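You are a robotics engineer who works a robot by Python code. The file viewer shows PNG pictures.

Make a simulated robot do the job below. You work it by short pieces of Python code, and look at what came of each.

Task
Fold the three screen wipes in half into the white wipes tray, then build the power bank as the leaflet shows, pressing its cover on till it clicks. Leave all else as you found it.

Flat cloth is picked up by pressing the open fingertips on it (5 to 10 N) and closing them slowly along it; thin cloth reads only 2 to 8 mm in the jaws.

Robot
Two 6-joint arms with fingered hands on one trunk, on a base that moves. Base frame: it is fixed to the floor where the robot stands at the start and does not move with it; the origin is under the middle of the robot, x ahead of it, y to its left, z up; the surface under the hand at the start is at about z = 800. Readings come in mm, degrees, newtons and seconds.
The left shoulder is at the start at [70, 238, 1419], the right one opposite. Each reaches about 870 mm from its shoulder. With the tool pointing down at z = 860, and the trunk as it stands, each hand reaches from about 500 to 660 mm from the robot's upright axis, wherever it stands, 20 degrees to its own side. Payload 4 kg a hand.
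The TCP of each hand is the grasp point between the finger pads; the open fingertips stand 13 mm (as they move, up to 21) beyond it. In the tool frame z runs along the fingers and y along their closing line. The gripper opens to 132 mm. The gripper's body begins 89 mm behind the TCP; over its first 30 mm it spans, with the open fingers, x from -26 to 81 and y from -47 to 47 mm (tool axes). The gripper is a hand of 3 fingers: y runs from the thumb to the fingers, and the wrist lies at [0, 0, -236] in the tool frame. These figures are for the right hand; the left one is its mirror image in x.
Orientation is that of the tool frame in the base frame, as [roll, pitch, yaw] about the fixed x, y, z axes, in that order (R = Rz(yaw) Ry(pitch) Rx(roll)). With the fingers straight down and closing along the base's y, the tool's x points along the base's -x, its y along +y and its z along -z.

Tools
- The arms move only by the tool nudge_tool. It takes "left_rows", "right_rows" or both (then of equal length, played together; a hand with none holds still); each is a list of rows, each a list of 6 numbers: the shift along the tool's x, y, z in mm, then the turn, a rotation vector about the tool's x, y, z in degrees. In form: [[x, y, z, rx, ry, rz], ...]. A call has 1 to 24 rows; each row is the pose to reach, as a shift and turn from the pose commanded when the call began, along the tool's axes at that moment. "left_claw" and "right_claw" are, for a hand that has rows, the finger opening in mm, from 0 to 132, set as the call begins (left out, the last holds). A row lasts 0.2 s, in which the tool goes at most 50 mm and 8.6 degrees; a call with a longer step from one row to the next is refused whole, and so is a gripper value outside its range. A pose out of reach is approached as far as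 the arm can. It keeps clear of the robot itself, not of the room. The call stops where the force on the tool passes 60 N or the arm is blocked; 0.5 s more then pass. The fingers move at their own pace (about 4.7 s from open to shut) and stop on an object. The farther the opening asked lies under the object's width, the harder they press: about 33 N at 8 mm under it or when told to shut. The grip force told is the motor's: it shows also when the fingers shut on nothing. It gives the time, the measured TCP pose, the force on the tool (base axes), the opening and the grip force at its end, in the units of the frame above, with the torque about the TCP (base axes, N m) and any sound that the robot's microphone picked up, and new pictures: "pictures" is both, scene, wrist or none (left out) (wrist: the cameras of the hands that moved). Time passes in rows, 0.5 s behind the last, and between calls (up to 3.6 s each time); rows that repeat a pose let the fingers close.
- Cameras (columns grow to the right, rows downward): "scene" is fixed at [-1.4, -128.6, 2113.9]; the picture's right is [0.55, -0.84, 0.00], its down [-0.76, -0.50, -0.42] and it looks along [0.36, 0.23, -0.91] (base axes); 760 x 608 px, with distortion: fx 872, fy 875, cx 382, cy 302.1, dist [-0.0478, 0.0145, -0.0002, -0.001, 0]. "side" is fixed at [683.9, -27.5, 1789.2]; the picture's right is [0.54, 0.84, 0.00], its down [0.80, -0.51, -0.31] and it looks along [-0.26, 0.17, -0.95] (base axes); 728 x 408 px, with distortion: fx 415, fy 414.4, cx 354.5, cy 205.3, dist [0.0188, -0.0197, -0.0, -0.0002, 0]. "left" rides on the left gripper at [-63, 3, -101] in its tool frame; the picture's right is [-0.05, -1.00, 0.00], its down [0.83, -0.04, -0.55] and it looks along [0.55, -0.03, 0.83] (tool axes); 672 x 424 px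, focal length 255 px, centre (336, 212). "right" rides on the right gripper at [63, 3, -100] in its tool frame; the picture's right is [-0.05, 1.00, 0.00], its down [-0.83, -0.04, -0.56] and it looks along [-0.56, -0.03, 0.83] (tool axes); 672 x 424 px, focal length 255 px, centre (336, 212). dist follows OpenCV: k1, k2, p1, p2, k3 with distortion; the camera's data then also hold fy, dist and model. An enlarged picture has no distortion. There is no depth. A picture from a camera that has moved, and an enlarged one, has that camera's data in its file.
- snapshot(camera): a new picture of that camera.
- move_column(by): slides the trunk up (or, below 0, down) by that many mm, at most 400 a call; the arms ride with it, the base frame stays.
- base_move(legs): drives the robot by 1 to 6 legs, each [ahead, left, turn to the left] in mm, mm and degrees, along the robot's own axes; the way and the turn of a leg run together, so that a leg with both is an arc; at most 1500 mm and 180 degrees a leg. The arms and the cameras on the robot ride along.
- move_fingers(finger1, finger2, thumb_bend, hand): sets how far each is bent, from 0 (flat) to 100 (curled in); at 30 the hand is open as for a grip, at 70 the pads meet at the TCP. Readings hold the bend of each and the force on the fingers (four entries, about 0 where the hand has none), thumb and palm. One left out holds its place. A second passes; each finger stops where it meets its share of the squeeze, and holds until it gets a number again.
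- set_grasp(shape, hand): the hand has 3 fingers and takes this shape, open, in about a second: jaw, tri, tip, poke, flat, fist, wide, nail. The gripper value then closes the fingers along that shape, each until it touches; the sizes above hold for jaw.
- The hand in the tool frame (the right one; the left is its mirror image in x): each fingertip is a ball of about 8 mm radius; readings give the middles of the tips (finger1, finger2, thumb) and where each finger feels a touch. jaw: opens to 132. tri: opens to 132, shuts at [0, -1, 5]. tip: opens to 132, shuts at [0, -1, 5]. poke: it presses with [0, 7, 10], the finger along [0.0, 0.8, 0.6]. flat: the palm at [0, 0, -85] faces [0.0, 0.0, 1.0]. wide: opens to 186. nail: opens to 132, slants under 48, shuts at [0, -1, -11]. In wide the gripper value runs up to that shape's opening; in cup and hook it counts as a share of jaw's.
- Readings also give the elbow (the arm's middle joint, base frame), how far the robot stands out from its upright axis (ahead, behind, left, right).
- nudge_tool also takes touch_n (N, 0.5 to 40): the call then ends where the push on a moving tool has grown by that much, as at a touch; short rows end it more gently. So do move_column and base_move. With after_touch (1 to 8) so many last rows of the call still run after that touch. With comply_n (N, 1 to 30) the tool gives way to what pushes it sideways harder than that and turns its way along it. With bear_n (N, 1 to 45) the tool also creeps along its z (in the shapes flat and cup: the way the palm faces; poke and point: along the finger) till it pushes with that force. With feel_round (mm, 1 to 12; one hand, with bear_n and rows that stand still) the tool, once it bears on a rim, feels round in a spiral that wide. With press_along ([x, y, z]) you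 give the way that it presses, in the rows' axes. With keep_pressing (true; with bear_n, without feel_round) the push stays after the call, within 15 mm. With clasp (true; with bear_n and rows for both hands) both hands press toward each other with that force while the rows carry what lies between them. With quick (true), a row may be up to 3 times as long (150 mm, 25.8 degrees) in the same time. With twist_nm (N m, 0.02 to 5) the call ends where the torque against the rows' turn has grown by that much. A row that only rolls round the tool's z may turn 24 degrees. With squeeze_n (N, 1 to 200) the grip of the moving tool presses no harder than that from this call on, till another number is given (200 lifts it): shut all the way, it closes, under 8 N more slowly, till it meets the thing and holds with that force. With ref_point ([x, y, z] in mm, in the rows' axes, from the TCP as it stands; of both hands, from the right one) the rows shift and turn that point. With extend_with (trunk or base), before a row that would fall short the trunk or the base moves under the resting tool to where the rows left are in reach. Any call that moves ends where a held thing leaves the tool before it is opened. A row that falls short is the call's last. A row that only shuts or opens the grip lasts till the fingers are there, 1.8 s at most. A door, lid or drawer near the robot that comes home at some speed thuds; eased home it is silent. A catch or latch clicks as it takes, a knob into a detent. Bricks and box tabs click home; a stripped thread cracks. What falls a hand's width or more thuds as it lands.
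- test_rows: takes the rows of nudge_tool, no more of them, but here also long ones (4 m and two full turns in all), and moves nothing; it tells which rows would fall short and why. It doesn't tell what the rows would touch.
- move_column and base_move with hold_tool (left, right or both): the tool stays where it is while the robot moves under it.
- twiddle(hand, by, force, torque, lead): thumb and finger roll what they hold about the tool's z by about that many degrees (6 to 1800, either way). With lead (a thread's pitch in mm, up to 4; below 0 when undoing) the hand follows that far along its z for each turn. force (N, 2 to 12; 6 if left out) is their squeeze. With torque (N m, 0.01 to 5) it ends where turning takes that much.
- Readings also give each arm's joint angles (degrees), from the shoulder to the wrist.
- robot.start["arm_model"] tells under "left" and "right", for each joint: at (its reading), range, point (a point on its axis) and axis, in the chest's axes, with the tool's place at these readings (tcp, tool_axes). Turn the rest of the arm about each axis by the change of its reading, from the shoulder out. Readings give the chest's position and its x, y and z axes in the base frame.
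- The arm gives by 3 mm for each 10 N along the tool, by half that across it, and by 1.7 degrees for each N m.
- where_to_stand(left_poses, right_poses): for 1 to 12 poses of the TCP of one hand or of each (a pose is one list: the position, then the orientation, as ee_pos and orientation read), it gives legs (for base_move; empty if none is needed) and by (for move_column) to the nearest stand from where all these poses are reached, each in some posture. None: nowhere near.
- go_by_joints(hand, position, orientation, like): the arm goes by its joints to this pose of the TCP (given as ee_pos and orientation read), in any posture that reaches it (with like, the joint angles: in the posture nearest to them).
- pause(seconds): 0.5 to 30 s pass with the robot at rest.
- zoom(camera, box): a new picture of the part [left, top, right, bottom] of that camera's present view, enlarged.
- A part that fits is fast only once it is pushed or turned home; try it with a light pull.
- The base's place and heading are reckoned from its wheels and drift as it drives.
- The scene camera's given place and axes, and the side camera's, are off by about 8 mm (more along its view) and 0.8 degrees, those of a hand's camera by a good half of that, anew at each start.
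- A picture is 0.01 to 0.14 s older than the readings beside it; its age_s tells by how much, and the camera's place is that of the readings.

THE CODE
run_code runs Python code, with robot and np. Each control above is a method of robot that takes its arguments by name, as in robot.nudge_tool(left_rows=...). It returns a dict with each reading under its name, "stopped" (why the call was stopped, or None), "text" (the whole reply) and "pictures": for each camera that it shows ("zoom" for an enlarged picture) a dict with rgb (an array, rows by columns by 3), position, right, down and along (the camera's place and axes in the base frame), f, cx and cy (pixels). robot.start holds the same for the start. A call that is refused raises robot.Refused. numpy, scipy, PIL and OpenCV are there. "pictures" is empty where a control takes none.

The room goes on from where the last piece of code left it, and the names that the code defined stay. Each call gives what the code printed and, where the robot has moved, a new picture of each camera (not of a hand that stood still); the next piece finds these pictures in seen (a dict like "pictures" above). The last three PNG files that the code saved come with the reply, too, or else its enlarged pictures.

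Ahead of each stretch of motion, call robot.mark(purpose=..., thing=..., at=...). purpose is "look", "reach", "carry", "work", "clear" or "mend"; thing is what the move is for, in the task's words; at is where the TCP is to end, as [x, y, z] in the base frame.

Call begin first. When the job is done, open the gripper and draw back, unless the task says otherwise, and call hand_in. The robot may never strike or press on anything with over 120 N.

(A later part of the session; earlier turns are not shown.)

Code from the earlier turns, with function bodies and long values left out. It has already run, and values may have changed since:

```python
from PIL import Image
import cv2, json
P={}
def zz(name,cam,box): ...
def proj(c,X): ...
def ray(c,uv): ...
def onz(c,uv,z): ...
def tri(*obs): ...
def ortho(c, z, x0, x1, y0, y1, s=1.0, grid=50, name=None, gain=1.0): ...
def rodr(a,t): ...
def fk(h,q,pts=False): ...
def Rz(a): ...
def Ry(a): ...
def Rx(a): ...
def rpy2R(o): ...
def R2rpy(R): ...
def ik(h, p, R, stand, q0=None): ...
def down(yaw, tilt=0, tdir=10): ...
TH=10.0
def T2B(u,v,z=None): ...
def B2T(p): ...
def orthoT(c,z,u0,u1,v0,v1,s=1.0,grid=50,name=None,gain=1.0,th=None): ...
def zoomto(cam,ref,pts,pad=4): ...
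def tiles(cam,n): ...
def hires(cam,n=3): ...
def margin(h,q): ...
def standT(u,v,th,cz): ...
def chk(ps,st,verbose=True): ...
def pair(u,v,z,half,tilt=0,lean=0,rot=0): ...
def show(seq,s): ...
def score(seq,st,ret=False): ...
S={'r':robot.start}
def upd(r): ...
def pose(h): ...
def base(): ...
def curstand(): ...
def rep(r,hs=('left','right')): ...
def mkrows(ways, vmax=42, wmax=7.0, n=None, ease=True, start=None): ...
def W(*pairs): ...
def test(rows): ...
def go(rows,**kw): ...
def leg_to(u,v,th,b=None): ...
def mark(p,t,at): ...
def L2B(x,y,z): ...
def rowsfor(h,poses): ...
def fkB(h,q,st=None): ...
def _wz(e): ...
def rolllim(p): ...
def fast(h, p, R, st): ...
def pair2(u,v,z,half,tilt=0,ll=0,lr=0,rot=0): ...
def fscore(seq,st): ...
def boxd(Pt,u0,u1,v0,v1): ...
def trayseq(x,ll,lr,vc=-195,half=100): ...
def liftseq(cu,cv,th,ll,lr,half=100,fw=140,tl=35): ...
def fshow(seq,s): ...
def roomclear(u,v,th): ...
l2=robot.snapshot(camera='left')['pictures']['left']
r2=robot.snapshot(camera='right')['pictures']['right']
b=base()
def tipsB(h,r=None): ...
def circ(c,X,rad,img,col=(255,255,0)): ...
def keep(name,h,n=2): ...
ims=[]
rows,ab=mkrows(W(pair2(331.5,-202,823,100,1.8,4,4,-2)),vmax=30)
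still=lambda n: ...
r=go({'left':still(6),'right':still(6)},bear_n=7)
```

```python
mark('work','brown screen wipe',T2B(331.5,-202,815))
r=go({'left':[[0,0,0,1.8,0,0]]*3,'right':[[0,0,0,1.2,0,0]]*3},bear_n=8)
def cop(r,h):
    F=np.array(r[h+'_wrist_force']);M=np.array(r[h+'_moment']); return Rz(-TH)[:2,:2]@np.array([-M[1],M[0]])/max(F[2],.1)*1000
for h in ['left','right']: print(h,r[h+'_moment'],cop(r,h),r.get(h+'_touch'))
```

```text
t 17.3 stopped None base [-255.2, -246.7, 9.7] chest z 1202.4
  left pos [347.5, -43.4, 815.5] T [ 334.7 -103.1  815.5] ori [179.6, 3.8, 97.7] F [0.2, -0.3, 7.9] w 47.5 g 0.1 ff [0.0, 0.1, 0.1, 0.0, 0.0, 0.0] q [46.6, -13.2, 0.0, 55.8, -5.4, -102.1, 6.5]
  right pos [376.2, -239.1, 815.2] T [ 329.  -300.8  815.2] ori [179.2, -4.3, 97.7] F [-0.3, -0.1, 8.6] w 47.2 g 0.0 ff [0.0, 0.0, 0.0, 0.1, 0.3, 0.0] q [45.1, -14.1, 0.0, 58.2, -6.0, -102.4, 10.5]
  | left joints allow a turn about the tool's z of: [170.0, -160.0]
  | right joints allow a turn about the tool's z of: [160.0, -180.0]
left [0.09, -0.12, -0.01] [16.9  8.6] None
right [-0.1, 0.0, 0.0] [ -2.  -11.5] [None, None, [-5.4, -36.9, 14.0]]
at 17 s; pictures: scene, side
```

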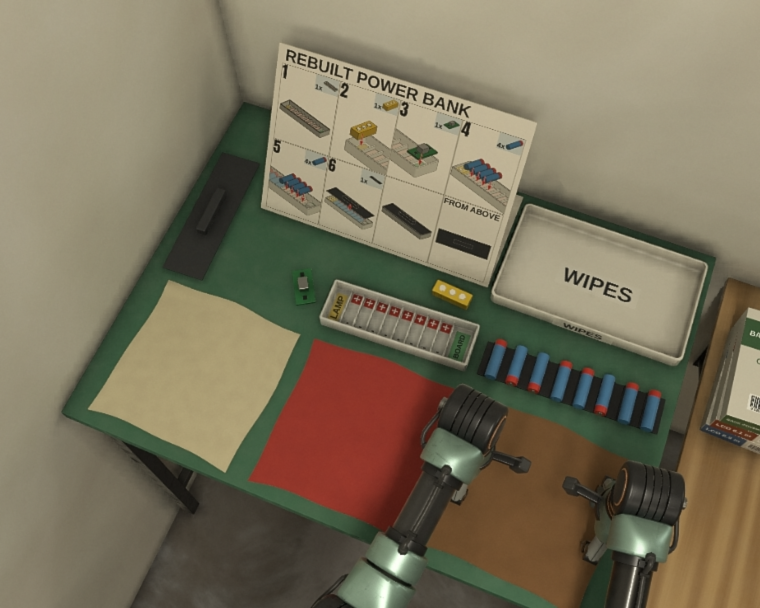

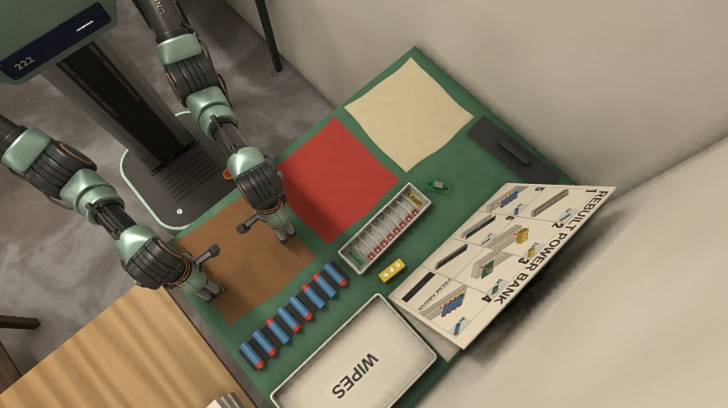

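```python
r=go({'left':still(3),'right':still(3)},bear_n=8,left_claw=0,right_claw=0,pictures='wrist')
for h in ['left','right']: print(h,r[h+'_fingertips'],r.get(h+'_touch'))
```

```text
t 20.6 stopped None base [-255.1, -246.7, 9.7] chest z 1202.4
  left pos [348.6, -44.4, 815.0] T [ 335.6 -104.3  815. ] ori [179.5, 4.2, 97.7] F [2.8, -1.3, 7.8] w 0.7 g 33.1 ff [0.7, 0.1, 0.1, 0.0, 0.1, 0.1] q [46.7, -13.2, 0.0, 55.7, -5.0, -101.9, 6.6]
  right pos [376.7, -237.6, 813.3] T [ 329.7 -299.4  813.3] ori [179.1, -4.4, 97.6] F [-0.6, 1.0, 8.5] w 8.2 g 32.8 ff [0.1, 0.0, 0.0, 0.0, 0.0, 0.0] q [45.1, -14.1, 0.0, 57.9, -5.9, -102.0, 10.6]
  | left joints allow a turn about the tool's z of: [170.0, -160.0]
  | right joints allow a turn about the tool's z of: [160.0, -180.0]
left [[-12.2, 3.4, 5.4], [12.3, 13.7, 1.1], [0.4, -1.2, 2.3]] [[-7.4, 3.7, 15.0], None, None]
right [[12.0, -8.1, 0.7], [-12.1, 8.4, 1.6], [-0.3, -4.9, -2.1]] None
at 21 s; pictures: scene, right, left, side
```

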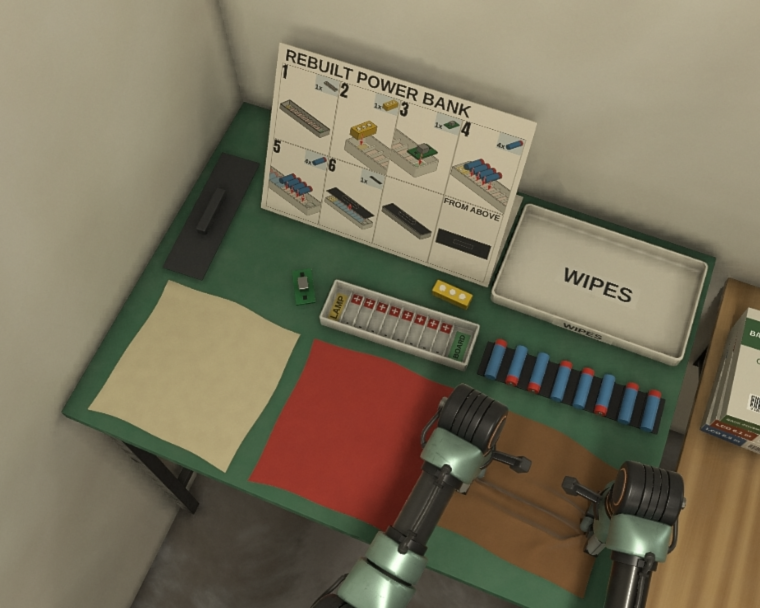

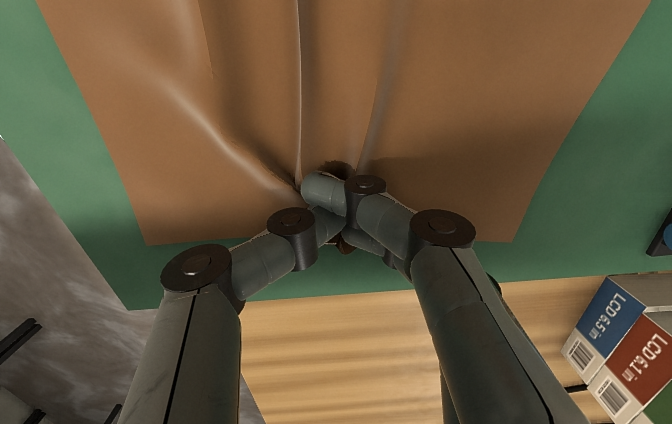

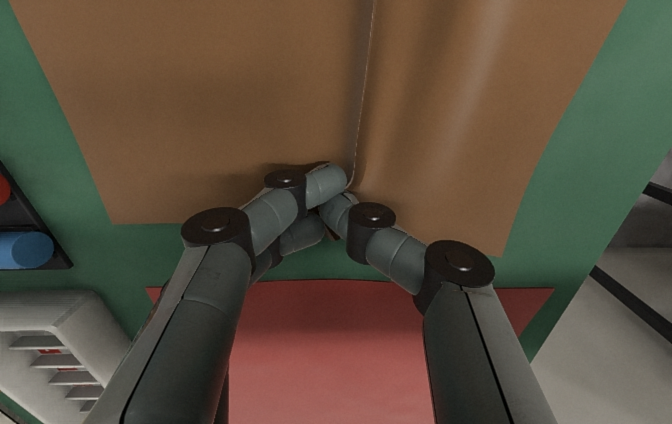

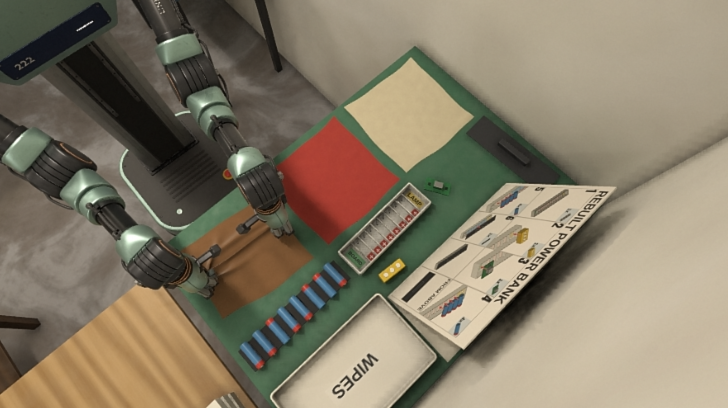

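```python
a=robot.zoom(camera='left',box=[250,130,420,260])['pictures']['zoom']; b=robot.zoom(camera='right',box=[250,130,420,260])['pictures']['zoom']
Image.fromarray(np.hstack([a['rgb'],b['rgb']])).save('a.png')
z=robot.zoom(camera='side',box=[160,175,330,335])['pictures']['zoom']
_=orthoT(z,802,180,490,-370,-30,2.5,name='b',gain=1.4)
```

```text
at 21 s; pictures: a.png, b.png
```

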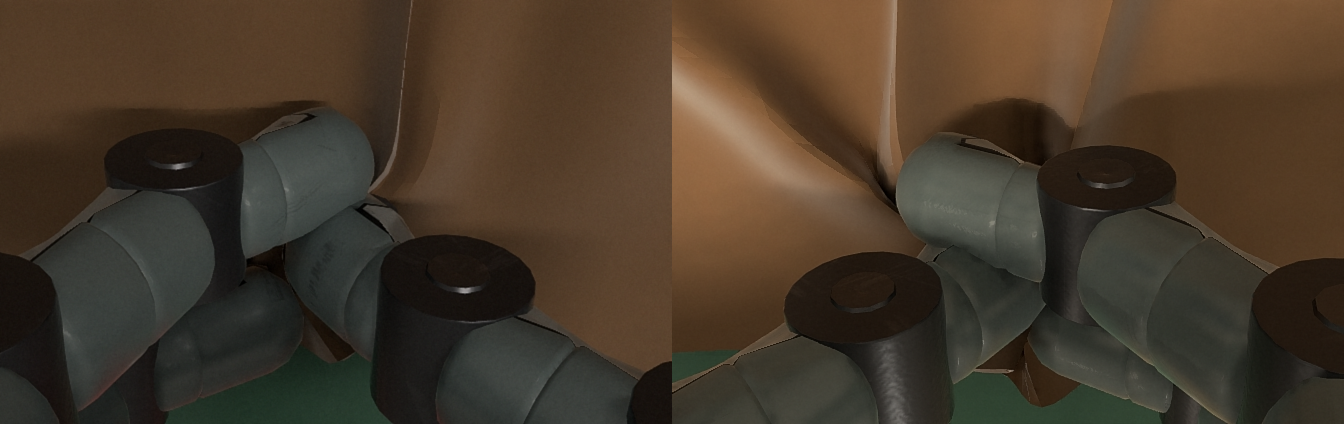

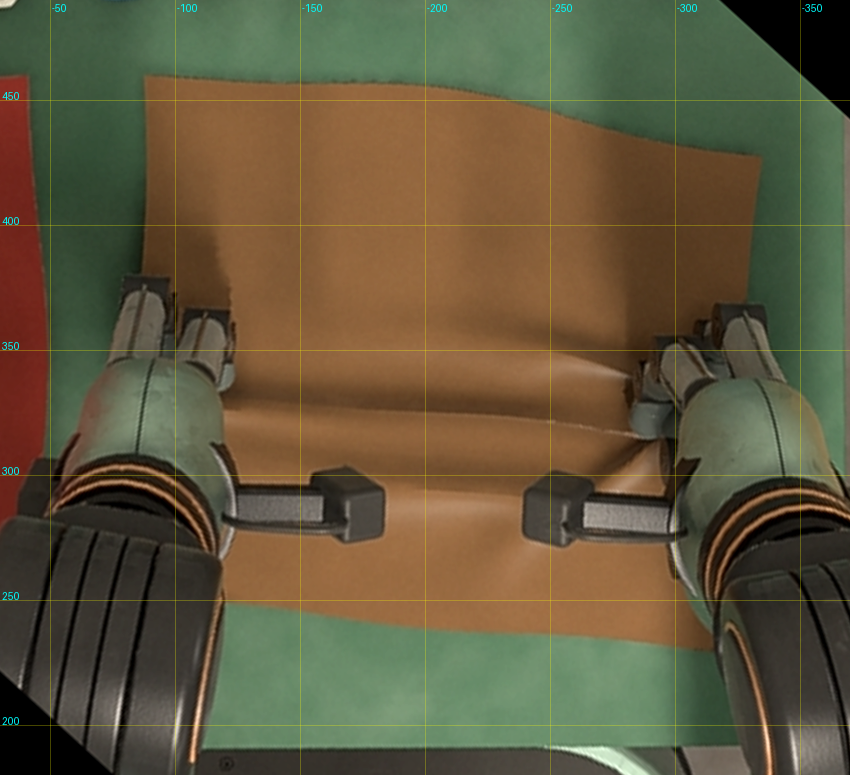

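```python
mark('mend','brown screen wipe',T2B(348,-102,823))
p,R=pose('left')
Rl=pair2(0,0,0,100,0.3,3,4,-2)['left'][1]
rows,ab=mkrows({'left':[(p+[0,0,7],R),(T2B(337,-103,823),Rl),(T2B(347,-102,823),Rl)]},n=5)
r=go(rows,left_claw=32,pictures='wrist')
print(r['left_fingertips'])
a=robot.zoom(camera='left',box=[220,100,450,280])['pictures']['zoom']
c=keep('B2_left','left',2)
im=orthoT(c,802,200,490,-200,-50,2.5,gain=1.4)
z=robot.zoom(camera='side',box=[160,175,330,335])['pictures']['zoom']
im2=orthoT(z,802,200,490,-370,-50,2.5,gain=1.4)
Image.fromarray(a['rgb']).save('a.png'); Image.fromarray(np.hstack([im,im2])).save('b.png')
```

```text
t 22.7 stopped None base [-255.2, -246.7, 9.7] chest z 1202.3
  left pos [358.9, -39.6, 818.1] T [ 346.6 -101.3  818.1] ori [-179.6, 3.1, 97.7] F [-0.9, -0.4, 1.5] w 32.0 g 0.0 ff [0.0, 0.1, 0.0, 0.0, 0.0, 0.0] q [50.8, -12.7, 0.0, 49.0, -5.0, -100.3, 7.2]
  | left joints allow a turn about the tool's z of: [180.0, -160.0]
[[-11.8, 22.1, 5.4], [12.6, 24.2, 6.2], [0.0, -25.1, 4.7]]
at 23 s; pictures: scene, left, side, a.png, b.png
```

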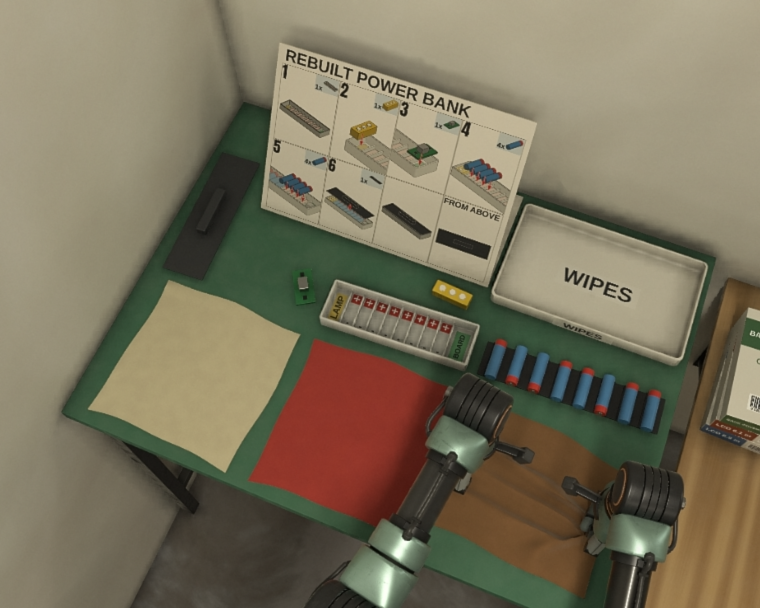

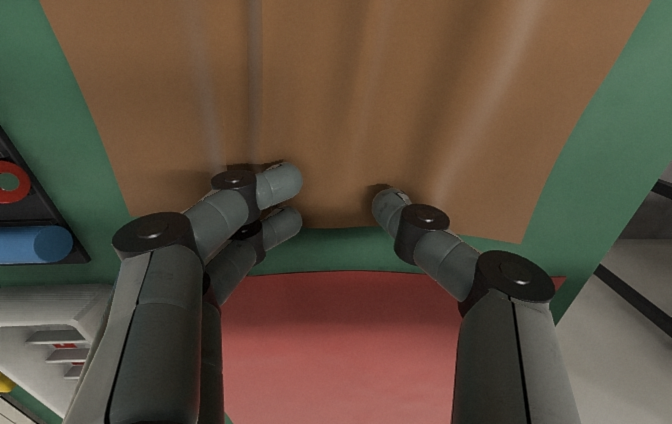

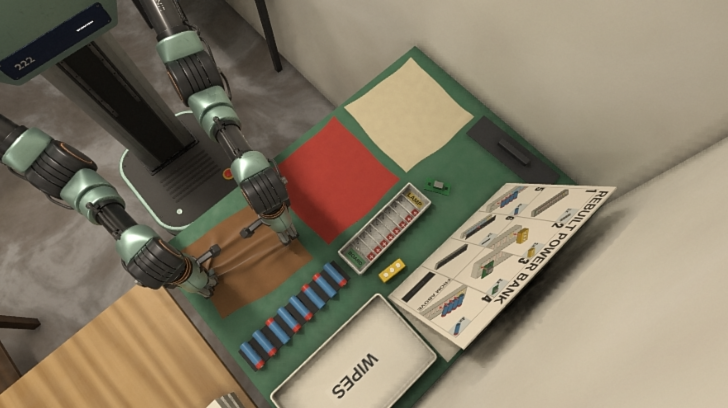

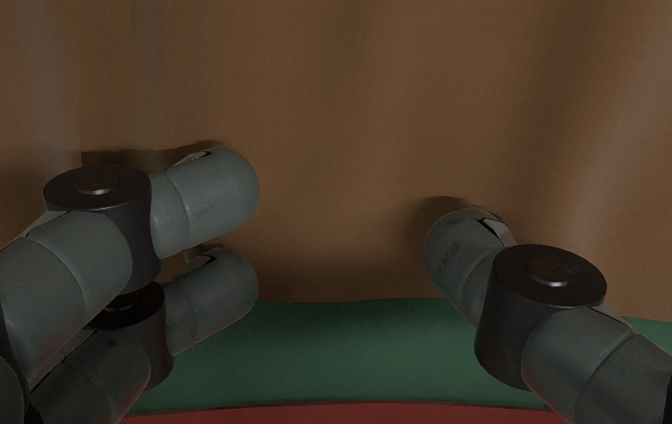

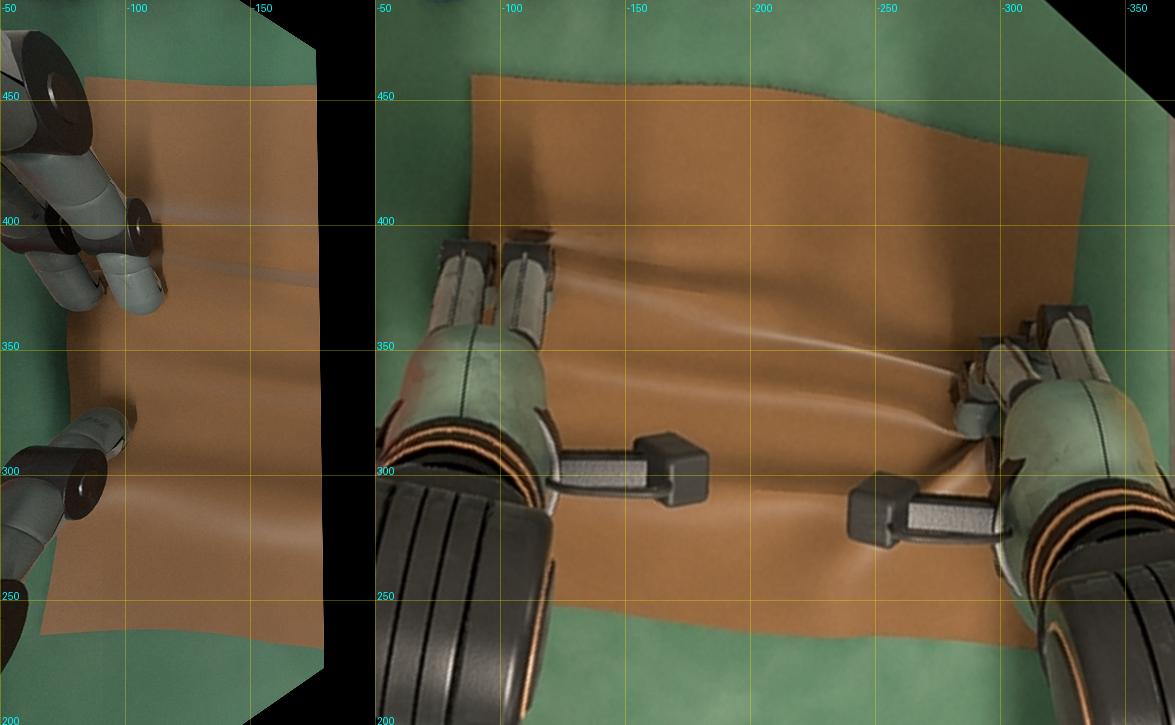

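```python
mark('mend','brown screen wipe',T2B(356,-102,815))
Rl=pair2(0,0,0,100,0.6,3,4,-2)['left'][1]
p,R=pose('left')
rows,ab=mkrows({'left':[(p+[0,0,11],R),(T2B(356,-103,829),Rl),(T2B(356,-103,820),Rl)]},n=5,ease=False)
r=go(rows,left_claw=35)
r=go({'left':still(4)},bear_n=9); print(cop(r,'left'))
c=keep('B3_left','left',2)
im=orthoT(c,802,200,490,-200,-50,2.5,gain=1.4,name='a')
```

```text
t 24.1 stopped None base [-255.2, -246.7, 9.7] chest z 1202.3
  left pos [368.4, -39.4, 819.8] T [ 356.  -102.8  819.8] ori [179.5, 2.7, 98.3] F [-0.2, 0.1, 0.3] w 35.0 g 0.1 ff [0.0, 0.0, 0.1, 0.0, 0.1, 0.0] q [52.5, -12.8, 0.0, 46.1, -5.2, -98.2, 8.0]
  | left joints allow a turn about the tool's z of: [180.0, -160.0]
t 25.1 stopped None base [-255.2, -246.7, 9.7] chest z 1202.3
  left pos [368.8, -39.8, 814.7] T [ 356.3 -103.2  814.7] ori [179.4, 2.6, 98.3] F [-1.2, 0.5, 8.5] w 36.0 g 0.0 ff [0.0, 0.0, 0.0, 0.0, 3.8, 0.1] q [52.9, -12.7, 0.0, 44.4, -5.2, -96.9, 8.2]
  | left joints allow a turn about the tool's z of: [180.0, -160.0]
[-4.8  6.8]
at 25 s; pictures: scene, left, side, a.png
```

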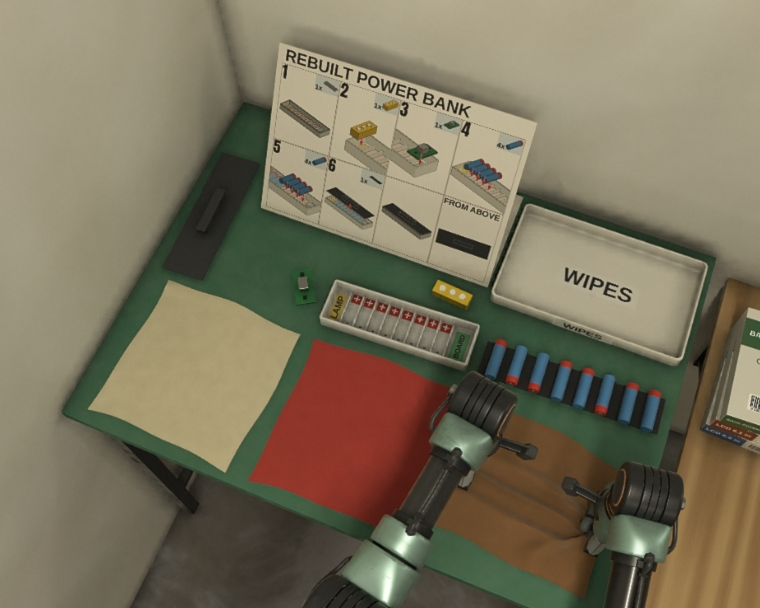

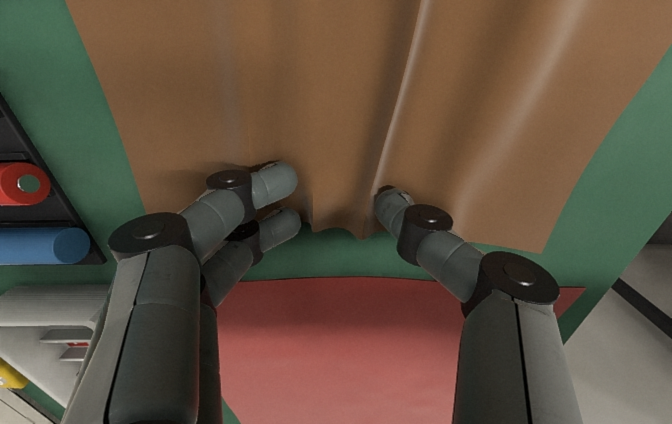

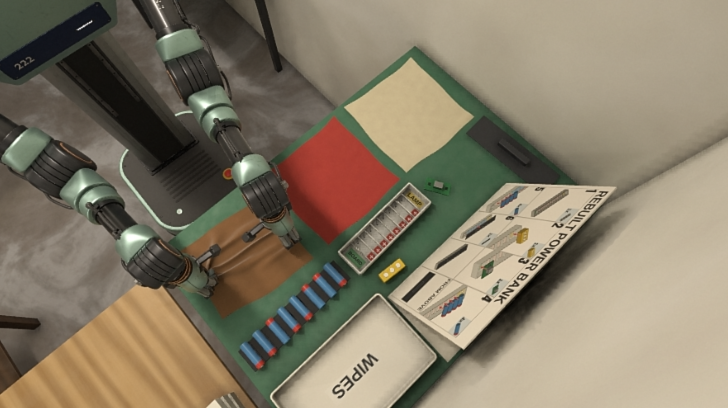

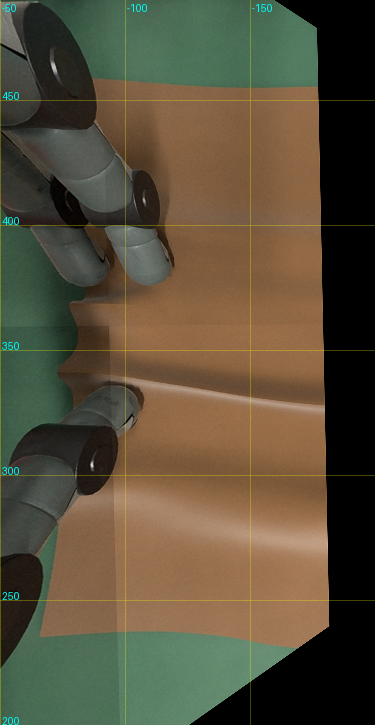

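```python
r=go({'left':still(2)},bear_n=9,left_claw=0)
print(r['left_fingertips'],r.get('left_touch'))
a=robot.zoom(camera='left',box=[250,130,420,260])['pictures']['zoom']
c=keep('B4_left','left',2)
im=orthoT(c,802,200,490,-200,-50,2.5,gain=1.4)
z=robot.zoom(camera='side',box=[160,175,330,335])['pictures']['zoom']
im2=orthoT(z,802,200,490,-370,-50,2.5,gain=1.4)
Image.fromarray(a['rgb']).save('a.png'); Image.fromarray(np.hstack([im,im2])).save('b.png')
```

```text
t 28.0 stopped None base [-255.2, -246.7, 9.7] chest z 1202.2
  left pos [368.0, -41.3, 815.0] T [ 355.2 -104.6  815. ] ori [179.3, 2.9, 98.3] F [-2.5, -1.8, 6.7] w 1.7 g 32.7 ff [0.0, 0.0, 0.1, 0.0, 0.0, 0.1] q [52.3, -12.8, 0.0, 45.4, -5.1, -97.2, 8.1]
  | left joints allow a turn about the tool's z of: [180.0, -160.0]
[[-12.3, 8.1, 3.1], [11.8, 10.3, 2.1], [-0.3, -3.1, 3.0]] None
at 28 s; pictures: scene, left, side, a.png, b.png
```

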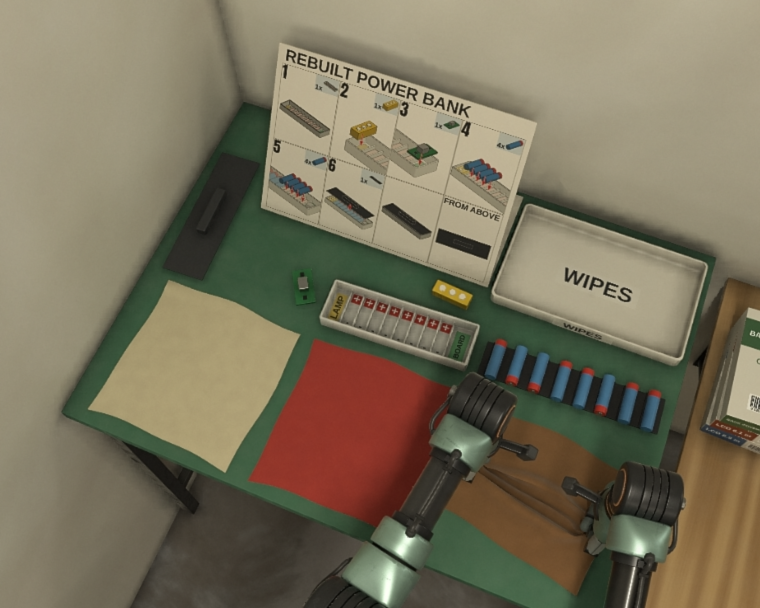

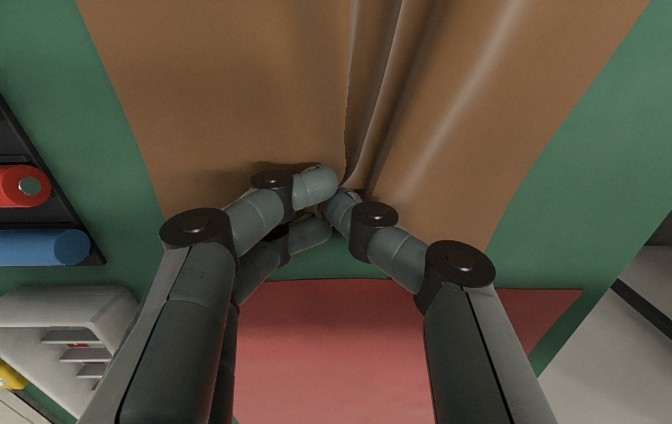

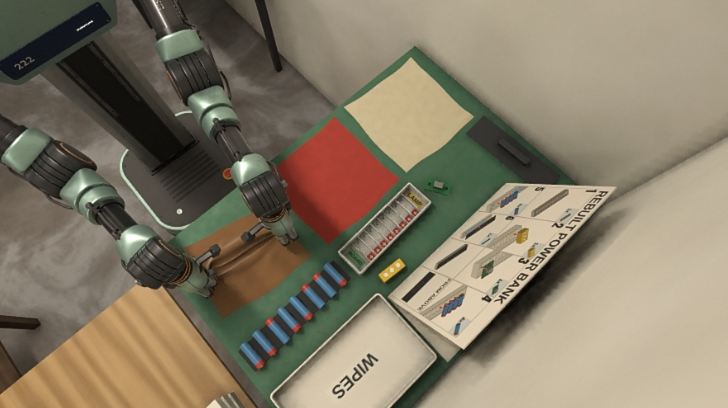

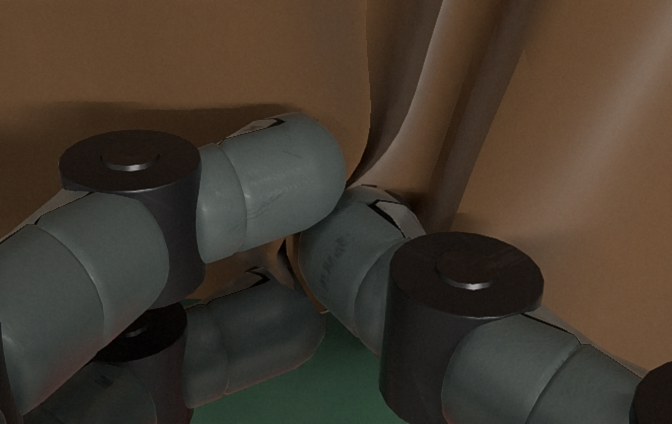

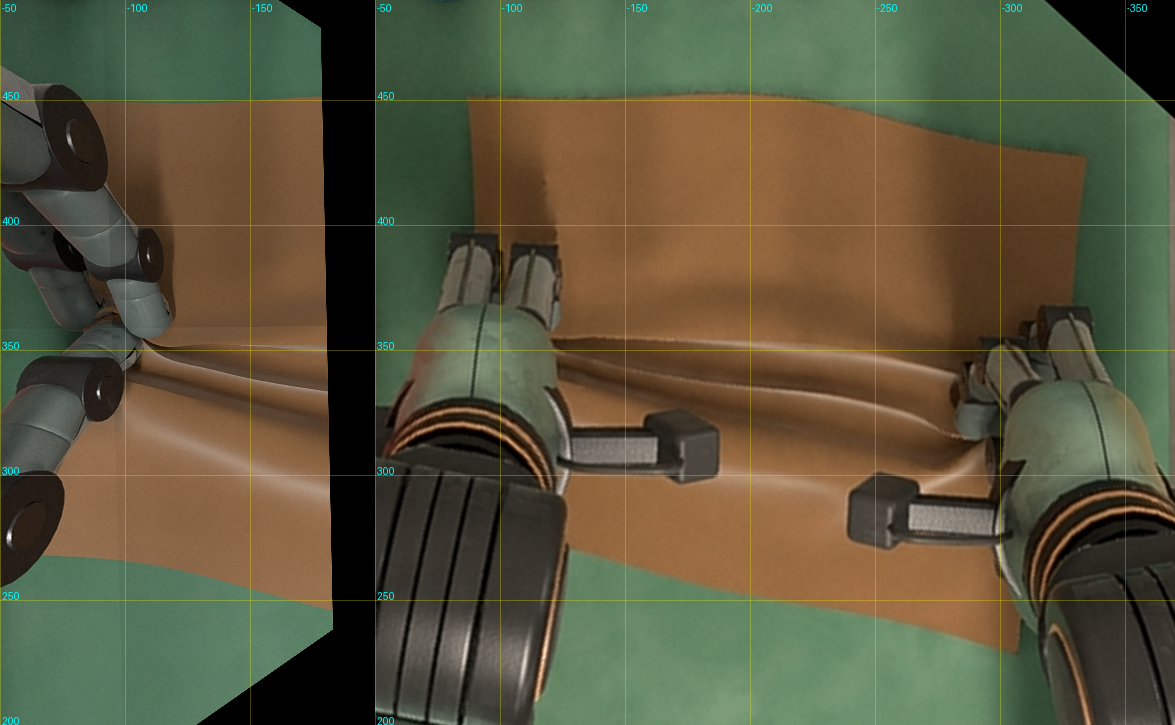

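```python
TS=(-78,-126,-3.0)
def carry_pose(tu,tv,z,half,tilt,ll,lr,stand):
    # the pose now that will be at (tu,tv), square to the bench, once the base stands at `stand`
    b=base(); bt=B2T(b[:2])[:2]; th=b[2]-TH
    loc=Rz(-stand[2])[:2,:2]@(np.array([tu,tv])-np.array(stand[:2])); c=bt+Rz(th)[:2,:2]@loc
    return pair2(c[0],c[1],z,half,tilt,ll,lr,th-stand[2])
cp=carry_pose(690,-197,958,98,36,7,7,TS)
ways=W(pair2(343,-202,868,98,1,4,4,-6),pair2(380,-208,918,98,12,5,5,-2),cp)
rows,ab=mkrows(ways,vmax=24,wmax=5)
print(len(rows['left'])); t=test(rows)
if 'every row' in t['text']:
    mark('work','brown screen wipe',(cp['left'][0]+cp['right'][0])/2)
    r=go(rows,pictures='both')
    zz('a','side',[170,170,400,380]); zz('b','scene',[400,300,720,560])
```

```text
12
test: every row is in reach
left fingertips at the last pose, as now bent (base frame): [[499.0, -60.0, 957.0], [496.0, -37.0, 957.0], [488.0, -51.0, 950.0]]
right fingertips at the last pose, as now bent (base frame): [[522.0, -233.0, 947.0], [542.0, -253.0, 954.0], [527.0, -244.0, 950.0]]
t 31.6 stopped None base [-255.2, -246.7, 9.7] chest z 1202.2
  left pos [488.2, -50.5, 954.6] T [ 472.  -134.5  954.6] ori [143.5, 5.6, 98.7] F [-0.3, 0.2, 0.1] w 1.0 g 33.2 ff [0.1, 0.1, 0.1, 0.0, 0.0, 0.0] q [52.1, -17.1, 0.0, 62.4, -11.7, -78.2, 9.6]
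  right pos [531.4, -243.0, 951.4] T [ 481.1 -331.6  951.4] ori [144.1, -5.3, 106.8] F [-0.7, 1.0, -0.4] w 5.6 g 32.7 ff [0.0, 0.0, 0.0, 0.0, 0.0, 0.0] q [53.4, -8.9, 0.0, 61.4, 0.0, -79.1, 0.0]
  | left joints allow a turn about the tool's z of: [180.0, -160.0]
  | right joints allow a turn about the tool's z of: [170.0, -170.0]
at 32 s; pictures: scene, right, left, side, a.png, b.png
```

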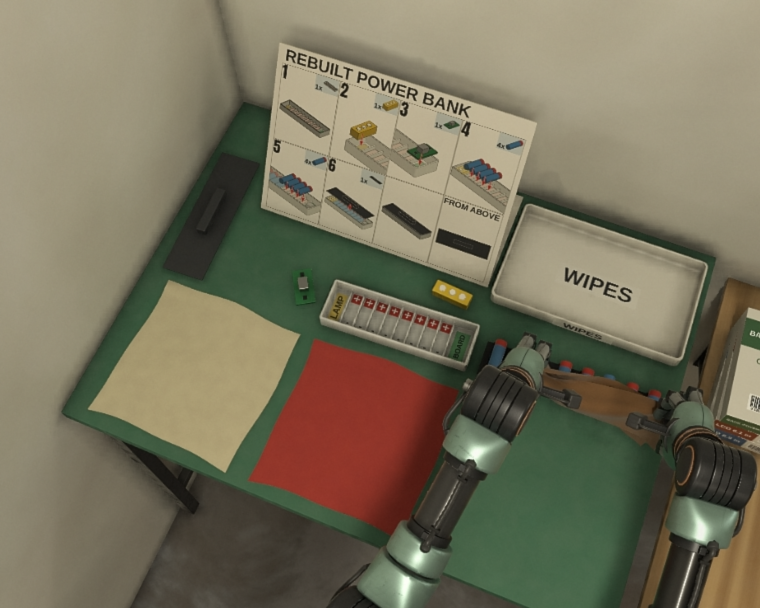

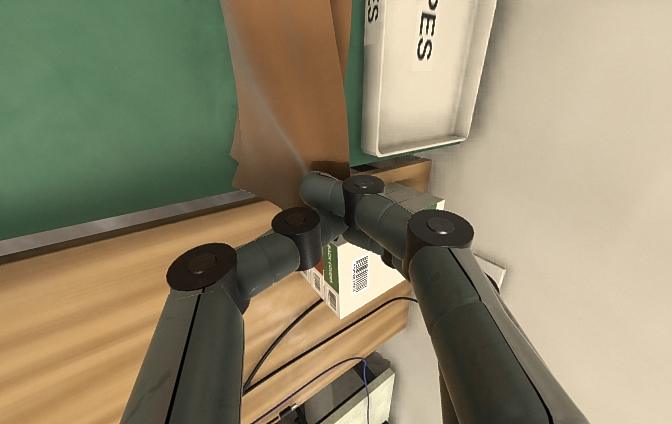

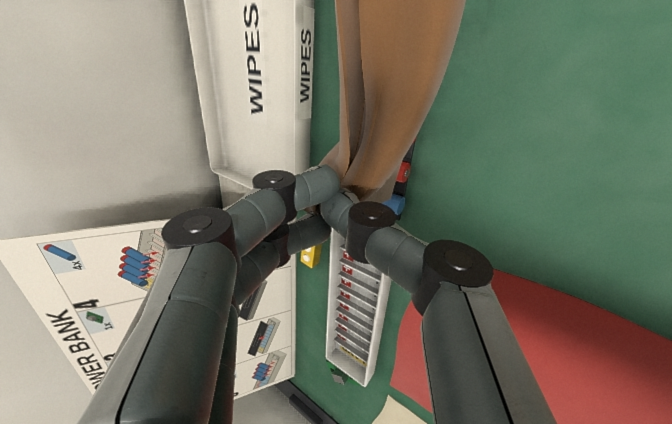

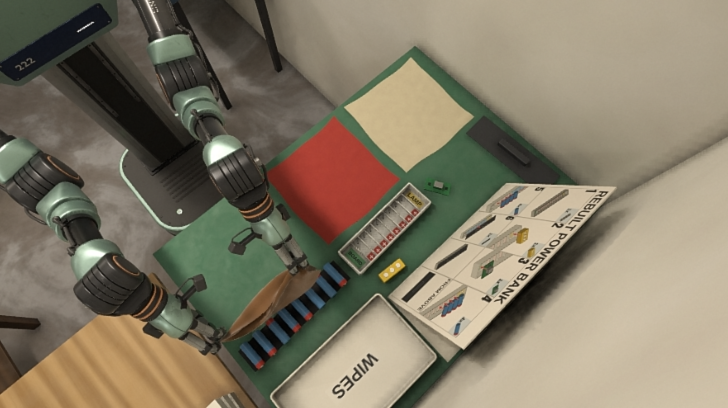

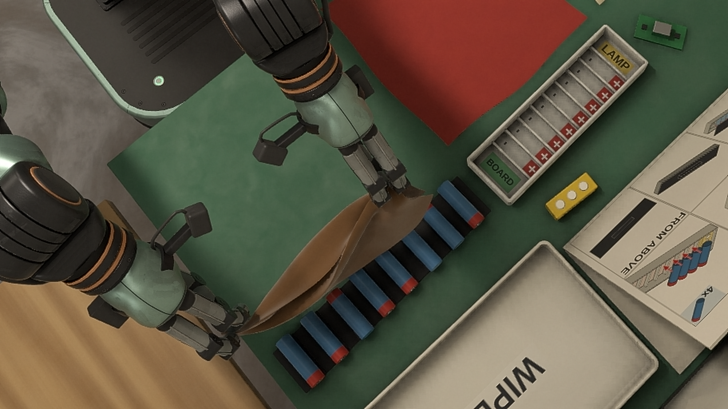

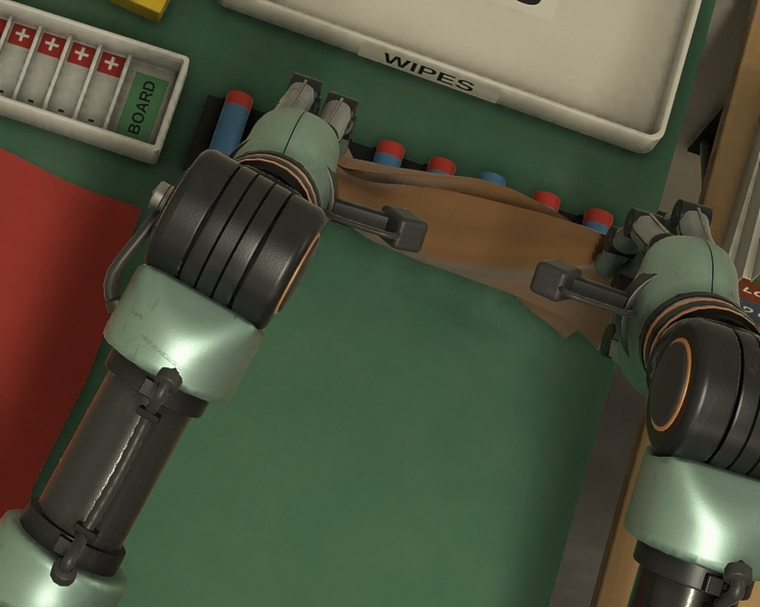

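```python
rr=seen['right']
print('corners',[ (B2T(a),e) for a,e in [tri((rr,(232,155)),(P['b'],(575,331))),tri((rr,(233,184)),(P['b'],(606,355)))]])
mark('carry','brown screen wipe',T2B(690,-197,955))
r=upd(robot.base_move(legs=[leg_to(*TS)])); rep(r)
print('stand T',B2T(base()[:2]),base()[2]-TH)
ims=[]
for h in ['left','right']:
    c=keep('T1_'+h,h,2); ims.append(orthoT(c,830,560,900,-400,30,1.4))
Image.fromarray(np.hstack(ims)).save('a.png')
zz('b','side',[240,250,480,408])
```

```text
corners [(array([ 474.4, -341.8,  813. ]), [10.116259690039069, 10.116259690038952]), (array([ 482.7, -378.2,  766.1]), [7.299906612788614, 7.299906612788818])]
t 34.1 stopped None base [-56.6, -137.6, 7.1] chest z 1202.1
  left pos [700.6, 28.6, 954.6] T [694.9 -93.5 954.6] ori [143.8, 5.7, 96.2] F [-0.2, 0.1, 0.2] w 0.7 g 32.8 ff [0.0, 0.0, 0.0, 0.0, 0.1, 0.1] q [52.5, -16.9, 0.0, 61.9, -11.4, -78.4, 9.7]
  right pos [735.1, -166.2, 951.6] T [ 695.1 -291.3  951.6] ori [144.1, -5.3, 104.3] F [-0.5, 1.4, -0.3] w 5.6 g 32.8 ff [0.0, 0.0, 0.1, 0.1, 0.0, 0.1] q [53.4, -8.9, 0.0, 61.5, 0.0, -79.1, 0.0]
stand T [ -79.6 -125.7    0. ] -2.9000000000000004
at 36 s; pictures: scene, right, left, side, a.png, b.png
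```

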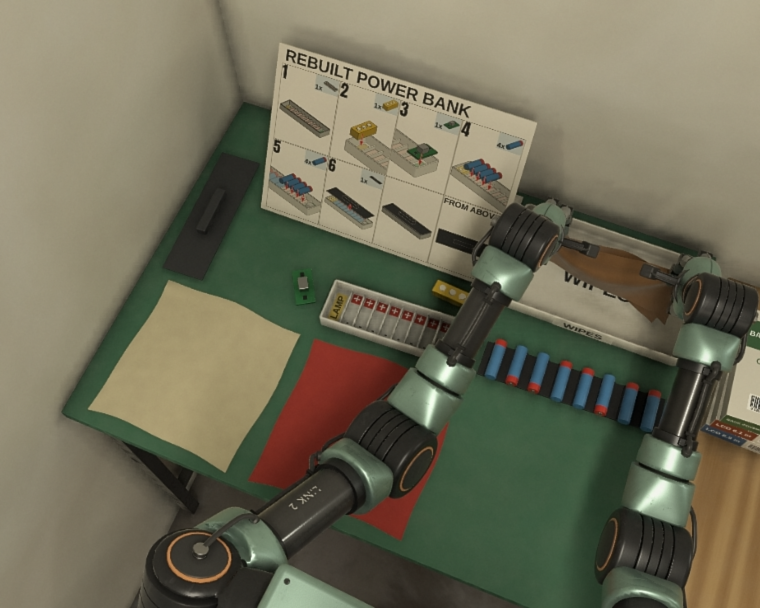

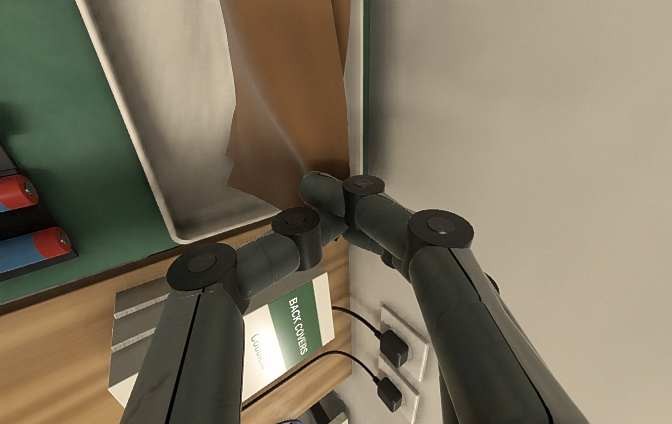

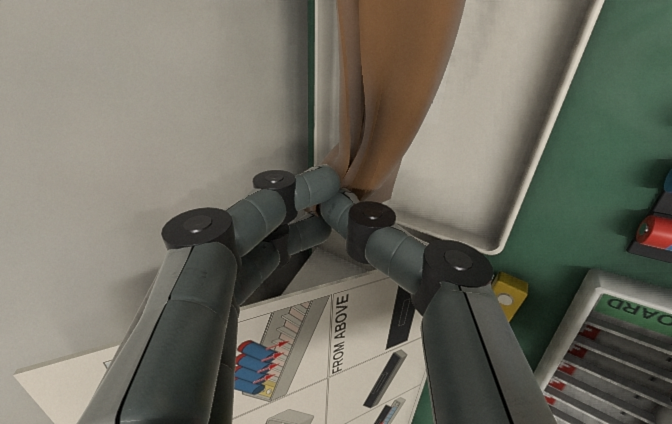

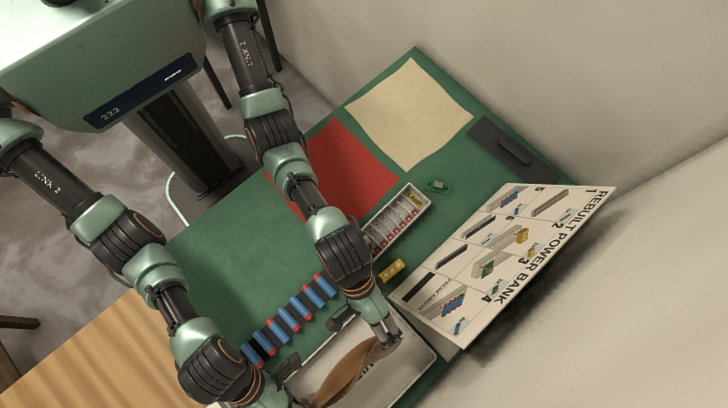

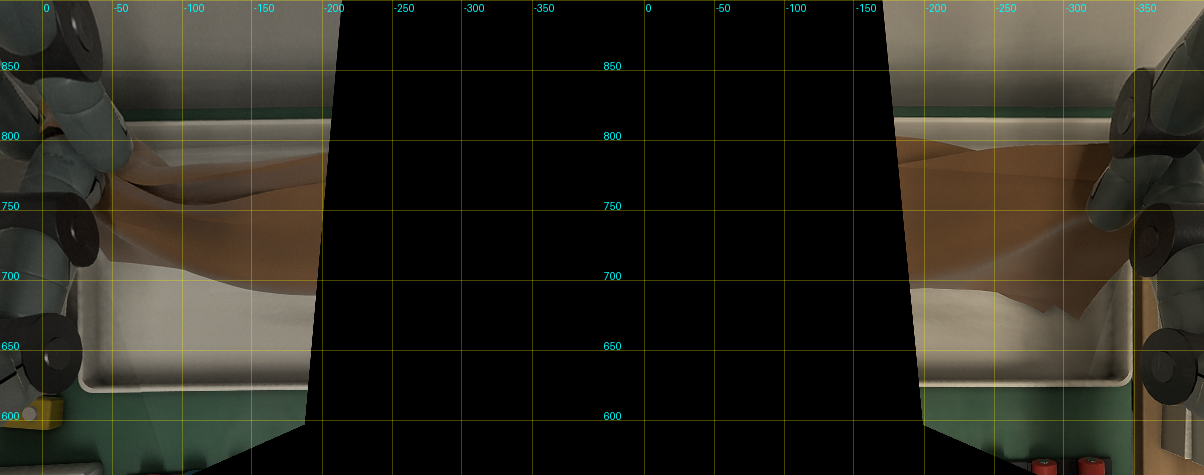

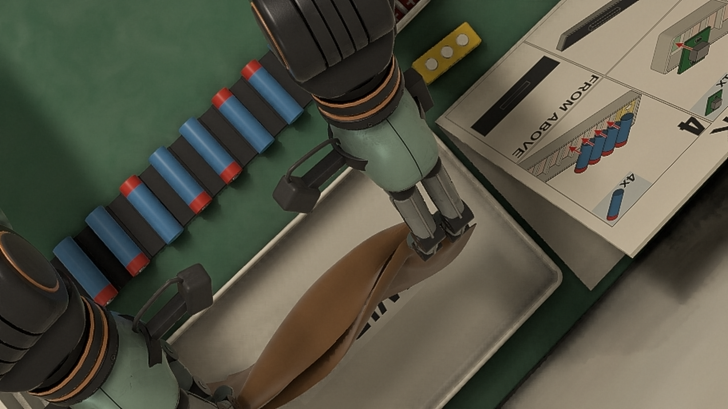

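```python
def toolcam(c,p,R):
    d=dict(c); d['position']=R.T@(np.array(c['position'])-p)
    for k in ['right','down','along']: d[k]=R.T@np.array(c[k])
    return d
LC=toolcam(seen['left'],*pose('left'))
def onx(c,uv,x):
    o,d=ray(c,uv); return o+d*(x-o[0])/d[0]
def disc(uv,uv2,x): 
    a=onx(LC,uv,x); b=onx(LC,uv2,x); return a[1:],round(float(np.linalg.norm(a-b)),1)
print('closed: finger dist',disc((273,180),(294,180),-21),'mid',disc((197,228),(232,228),-23),'thumb dist',disc((371,214),(394,214),-10),'mid',disc((459,259),(493,259),-12))
print('48: finger dist',disc((214,180),(237,180),-21),'mid',disc((133,237),(173,237),-23),'thumb dist',disc((439,219),(464,219),-10),'mid',disc((532,282),(573,282),-12))
print('132: finger dist',disc((136,184),(163,184),-21),'mid',disc((97,245),(142,245),-23),'thumb dist',disc((522,223),(549,223),-10),'mid',disc((545,285),(586,285),-12))
```

```text
closed: finger dist (array([ 24.1, -19.2]), 7.4) mid (array([ 36.1, -50.8]), 8.4) thumb dist (array([-12.1, -21.8]), 8.8) mid (array([-34.9, -46.4]), 10.5)
48: finger dist (array([ 44. , -21.3]), 7.7) mid (array([ 48.8, -55.1]), 8.8) thumb dist (array([-37.4, -23.2]), 9.8) mid (array([-51.6, -54.3]), 11.8)
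132: finger dist (array([ 67.1, -26.6]), 8.3) mid (array([ 54.6, -58.2]), 9.4) thumb dist (array([-68.9, -23.5]), 11.0) mid (array([-54.6, -55.2]), 11.7)
at 36 s; pictures: none, as the robot has not moved
```

```python
def layways(vc=-187,half=98.5,dz=0,ll=7,lr=7,du=0):
    return [pair2(u+du,vc,z+dz,half,t,ll,lr) for u,z,t in [(765,950,52),(781,925,56),(771,902,54),(730,862,43),(681,829,29)]]
lw=layways()
for ps in lw: print([np.array(fast(h,p,R,curstand())) for h,(p,R) in ps.items()])
rows,ab=mkrows(W(*lw),vmax=22,wmax=5); print(len(rows['left'])); t=test(rows)
```

```text
[array([ 57.2, -14.2,  43.6,  49.5,   3.3]), array([58.5, -8.2, 42.3, 49.1,  3. ])]
[array([ 59.1, -13.4,  33.2,  37.2,   1. ]), array([60.8, -7.8, 31. , 36.1,  0.7])]
[array([ 57. , -13.5,  34.1,  38. ,   1.2]), array([58.6, -7.8, 32.1, 37.1,  0.8])]
[array([ 52.7, -14. ,  40.8,  51.1,   2.6]), array([54. , -8. , 39.6, 51. ,  2.4])]
[array([ 51.8, -14.2,  42.6,  65.5,   3.1]), array([53. , -8.1, 41.5, 65.8,  2.8])]
13
test: every row is in reach
left fingertips at the last pose, as now bent (base frame): [[696.0, 21.0, 830.0], [694.0, 45.0, 831.0], [686.0, 31.0, 825.0]]
right fingertips at the last pose, as now bent (base frame): [[710.0, -152.0, 826.0], [731.0, -173.0, 830.0], [717.0, -164.0, 829.0]]
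at 36 s; pictures: scene, side
```

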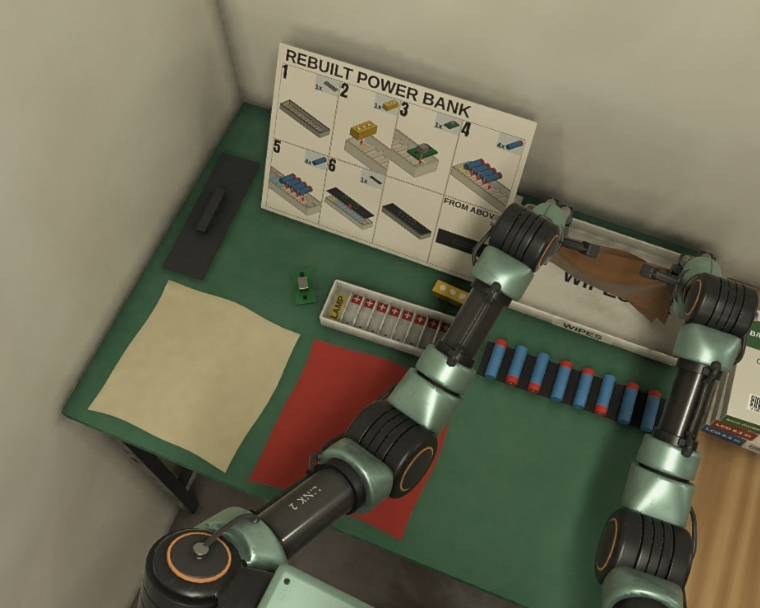

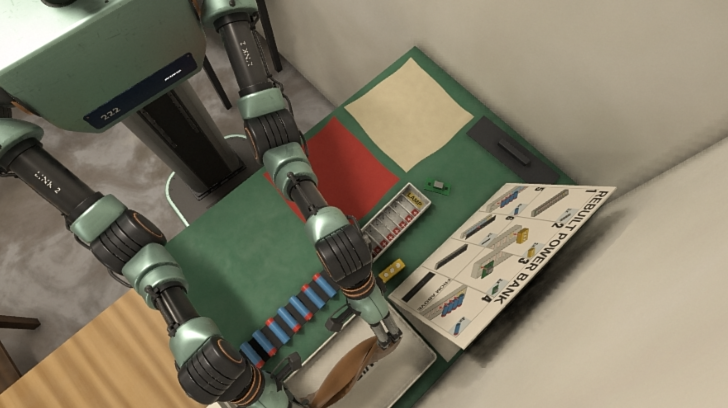

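```python
mark('carry','brown screen wipe',T2B(681,-187,829))
r=go(rows,pictures='both')
def trayview(name='a'):
    z=robot.zoom(camera='side',box=[250,270,450,408])['pictures']['zoom']
    z2=robot.zoom(camera='scene',box=[480,190,730,380])['pictures']['zoom']
    Image.fromarray(np.vstack([orthoT(z,808,600,840,-380,0,2.2,gain=1.15),orthoT(z2,808,595,835,-395,-15,2.2,gain=1.15)])).save(name+'.png')
trayview()
```

```text
t 39.2 stopped None base [-56.6, -137.5, 7.1] chest z 1202.2
  left pos [686.2, 31.8, 829.2] T [681.3 -87.8 829.2] ori [150.6, 6.3, 96.6] F [-0.2, 0.3, 0.3] w 0.7 g 33.6 ff [0.0, 0.0, 0.0, 0.0, 0.0, 0.1] q [49.0, -14.4, 0.0, 48.3, -8.5, -67.9, 10.6]
  right pos [720.4, -162.9, 828.3] T [ 681.2 -285.5  828.3] ori [150.7, -6.1, 103.6] F [-0.7, 1.1, -0.1] w 5.6 g 32.7 ff [0.0, 0.0, 0.0, 0.0, 0.0, 0.0] q [50.5, -8.5, 0.0, 46.8, 0.5, -68.1, 0.2]
  | left joints allow a turn about the tool's z of: [180.0, -160.0]
  | right joints allow a turn about the tool's z of: [170.0, -170.0]
at 39 s; pictures: scene, right, left, side, a.png
```

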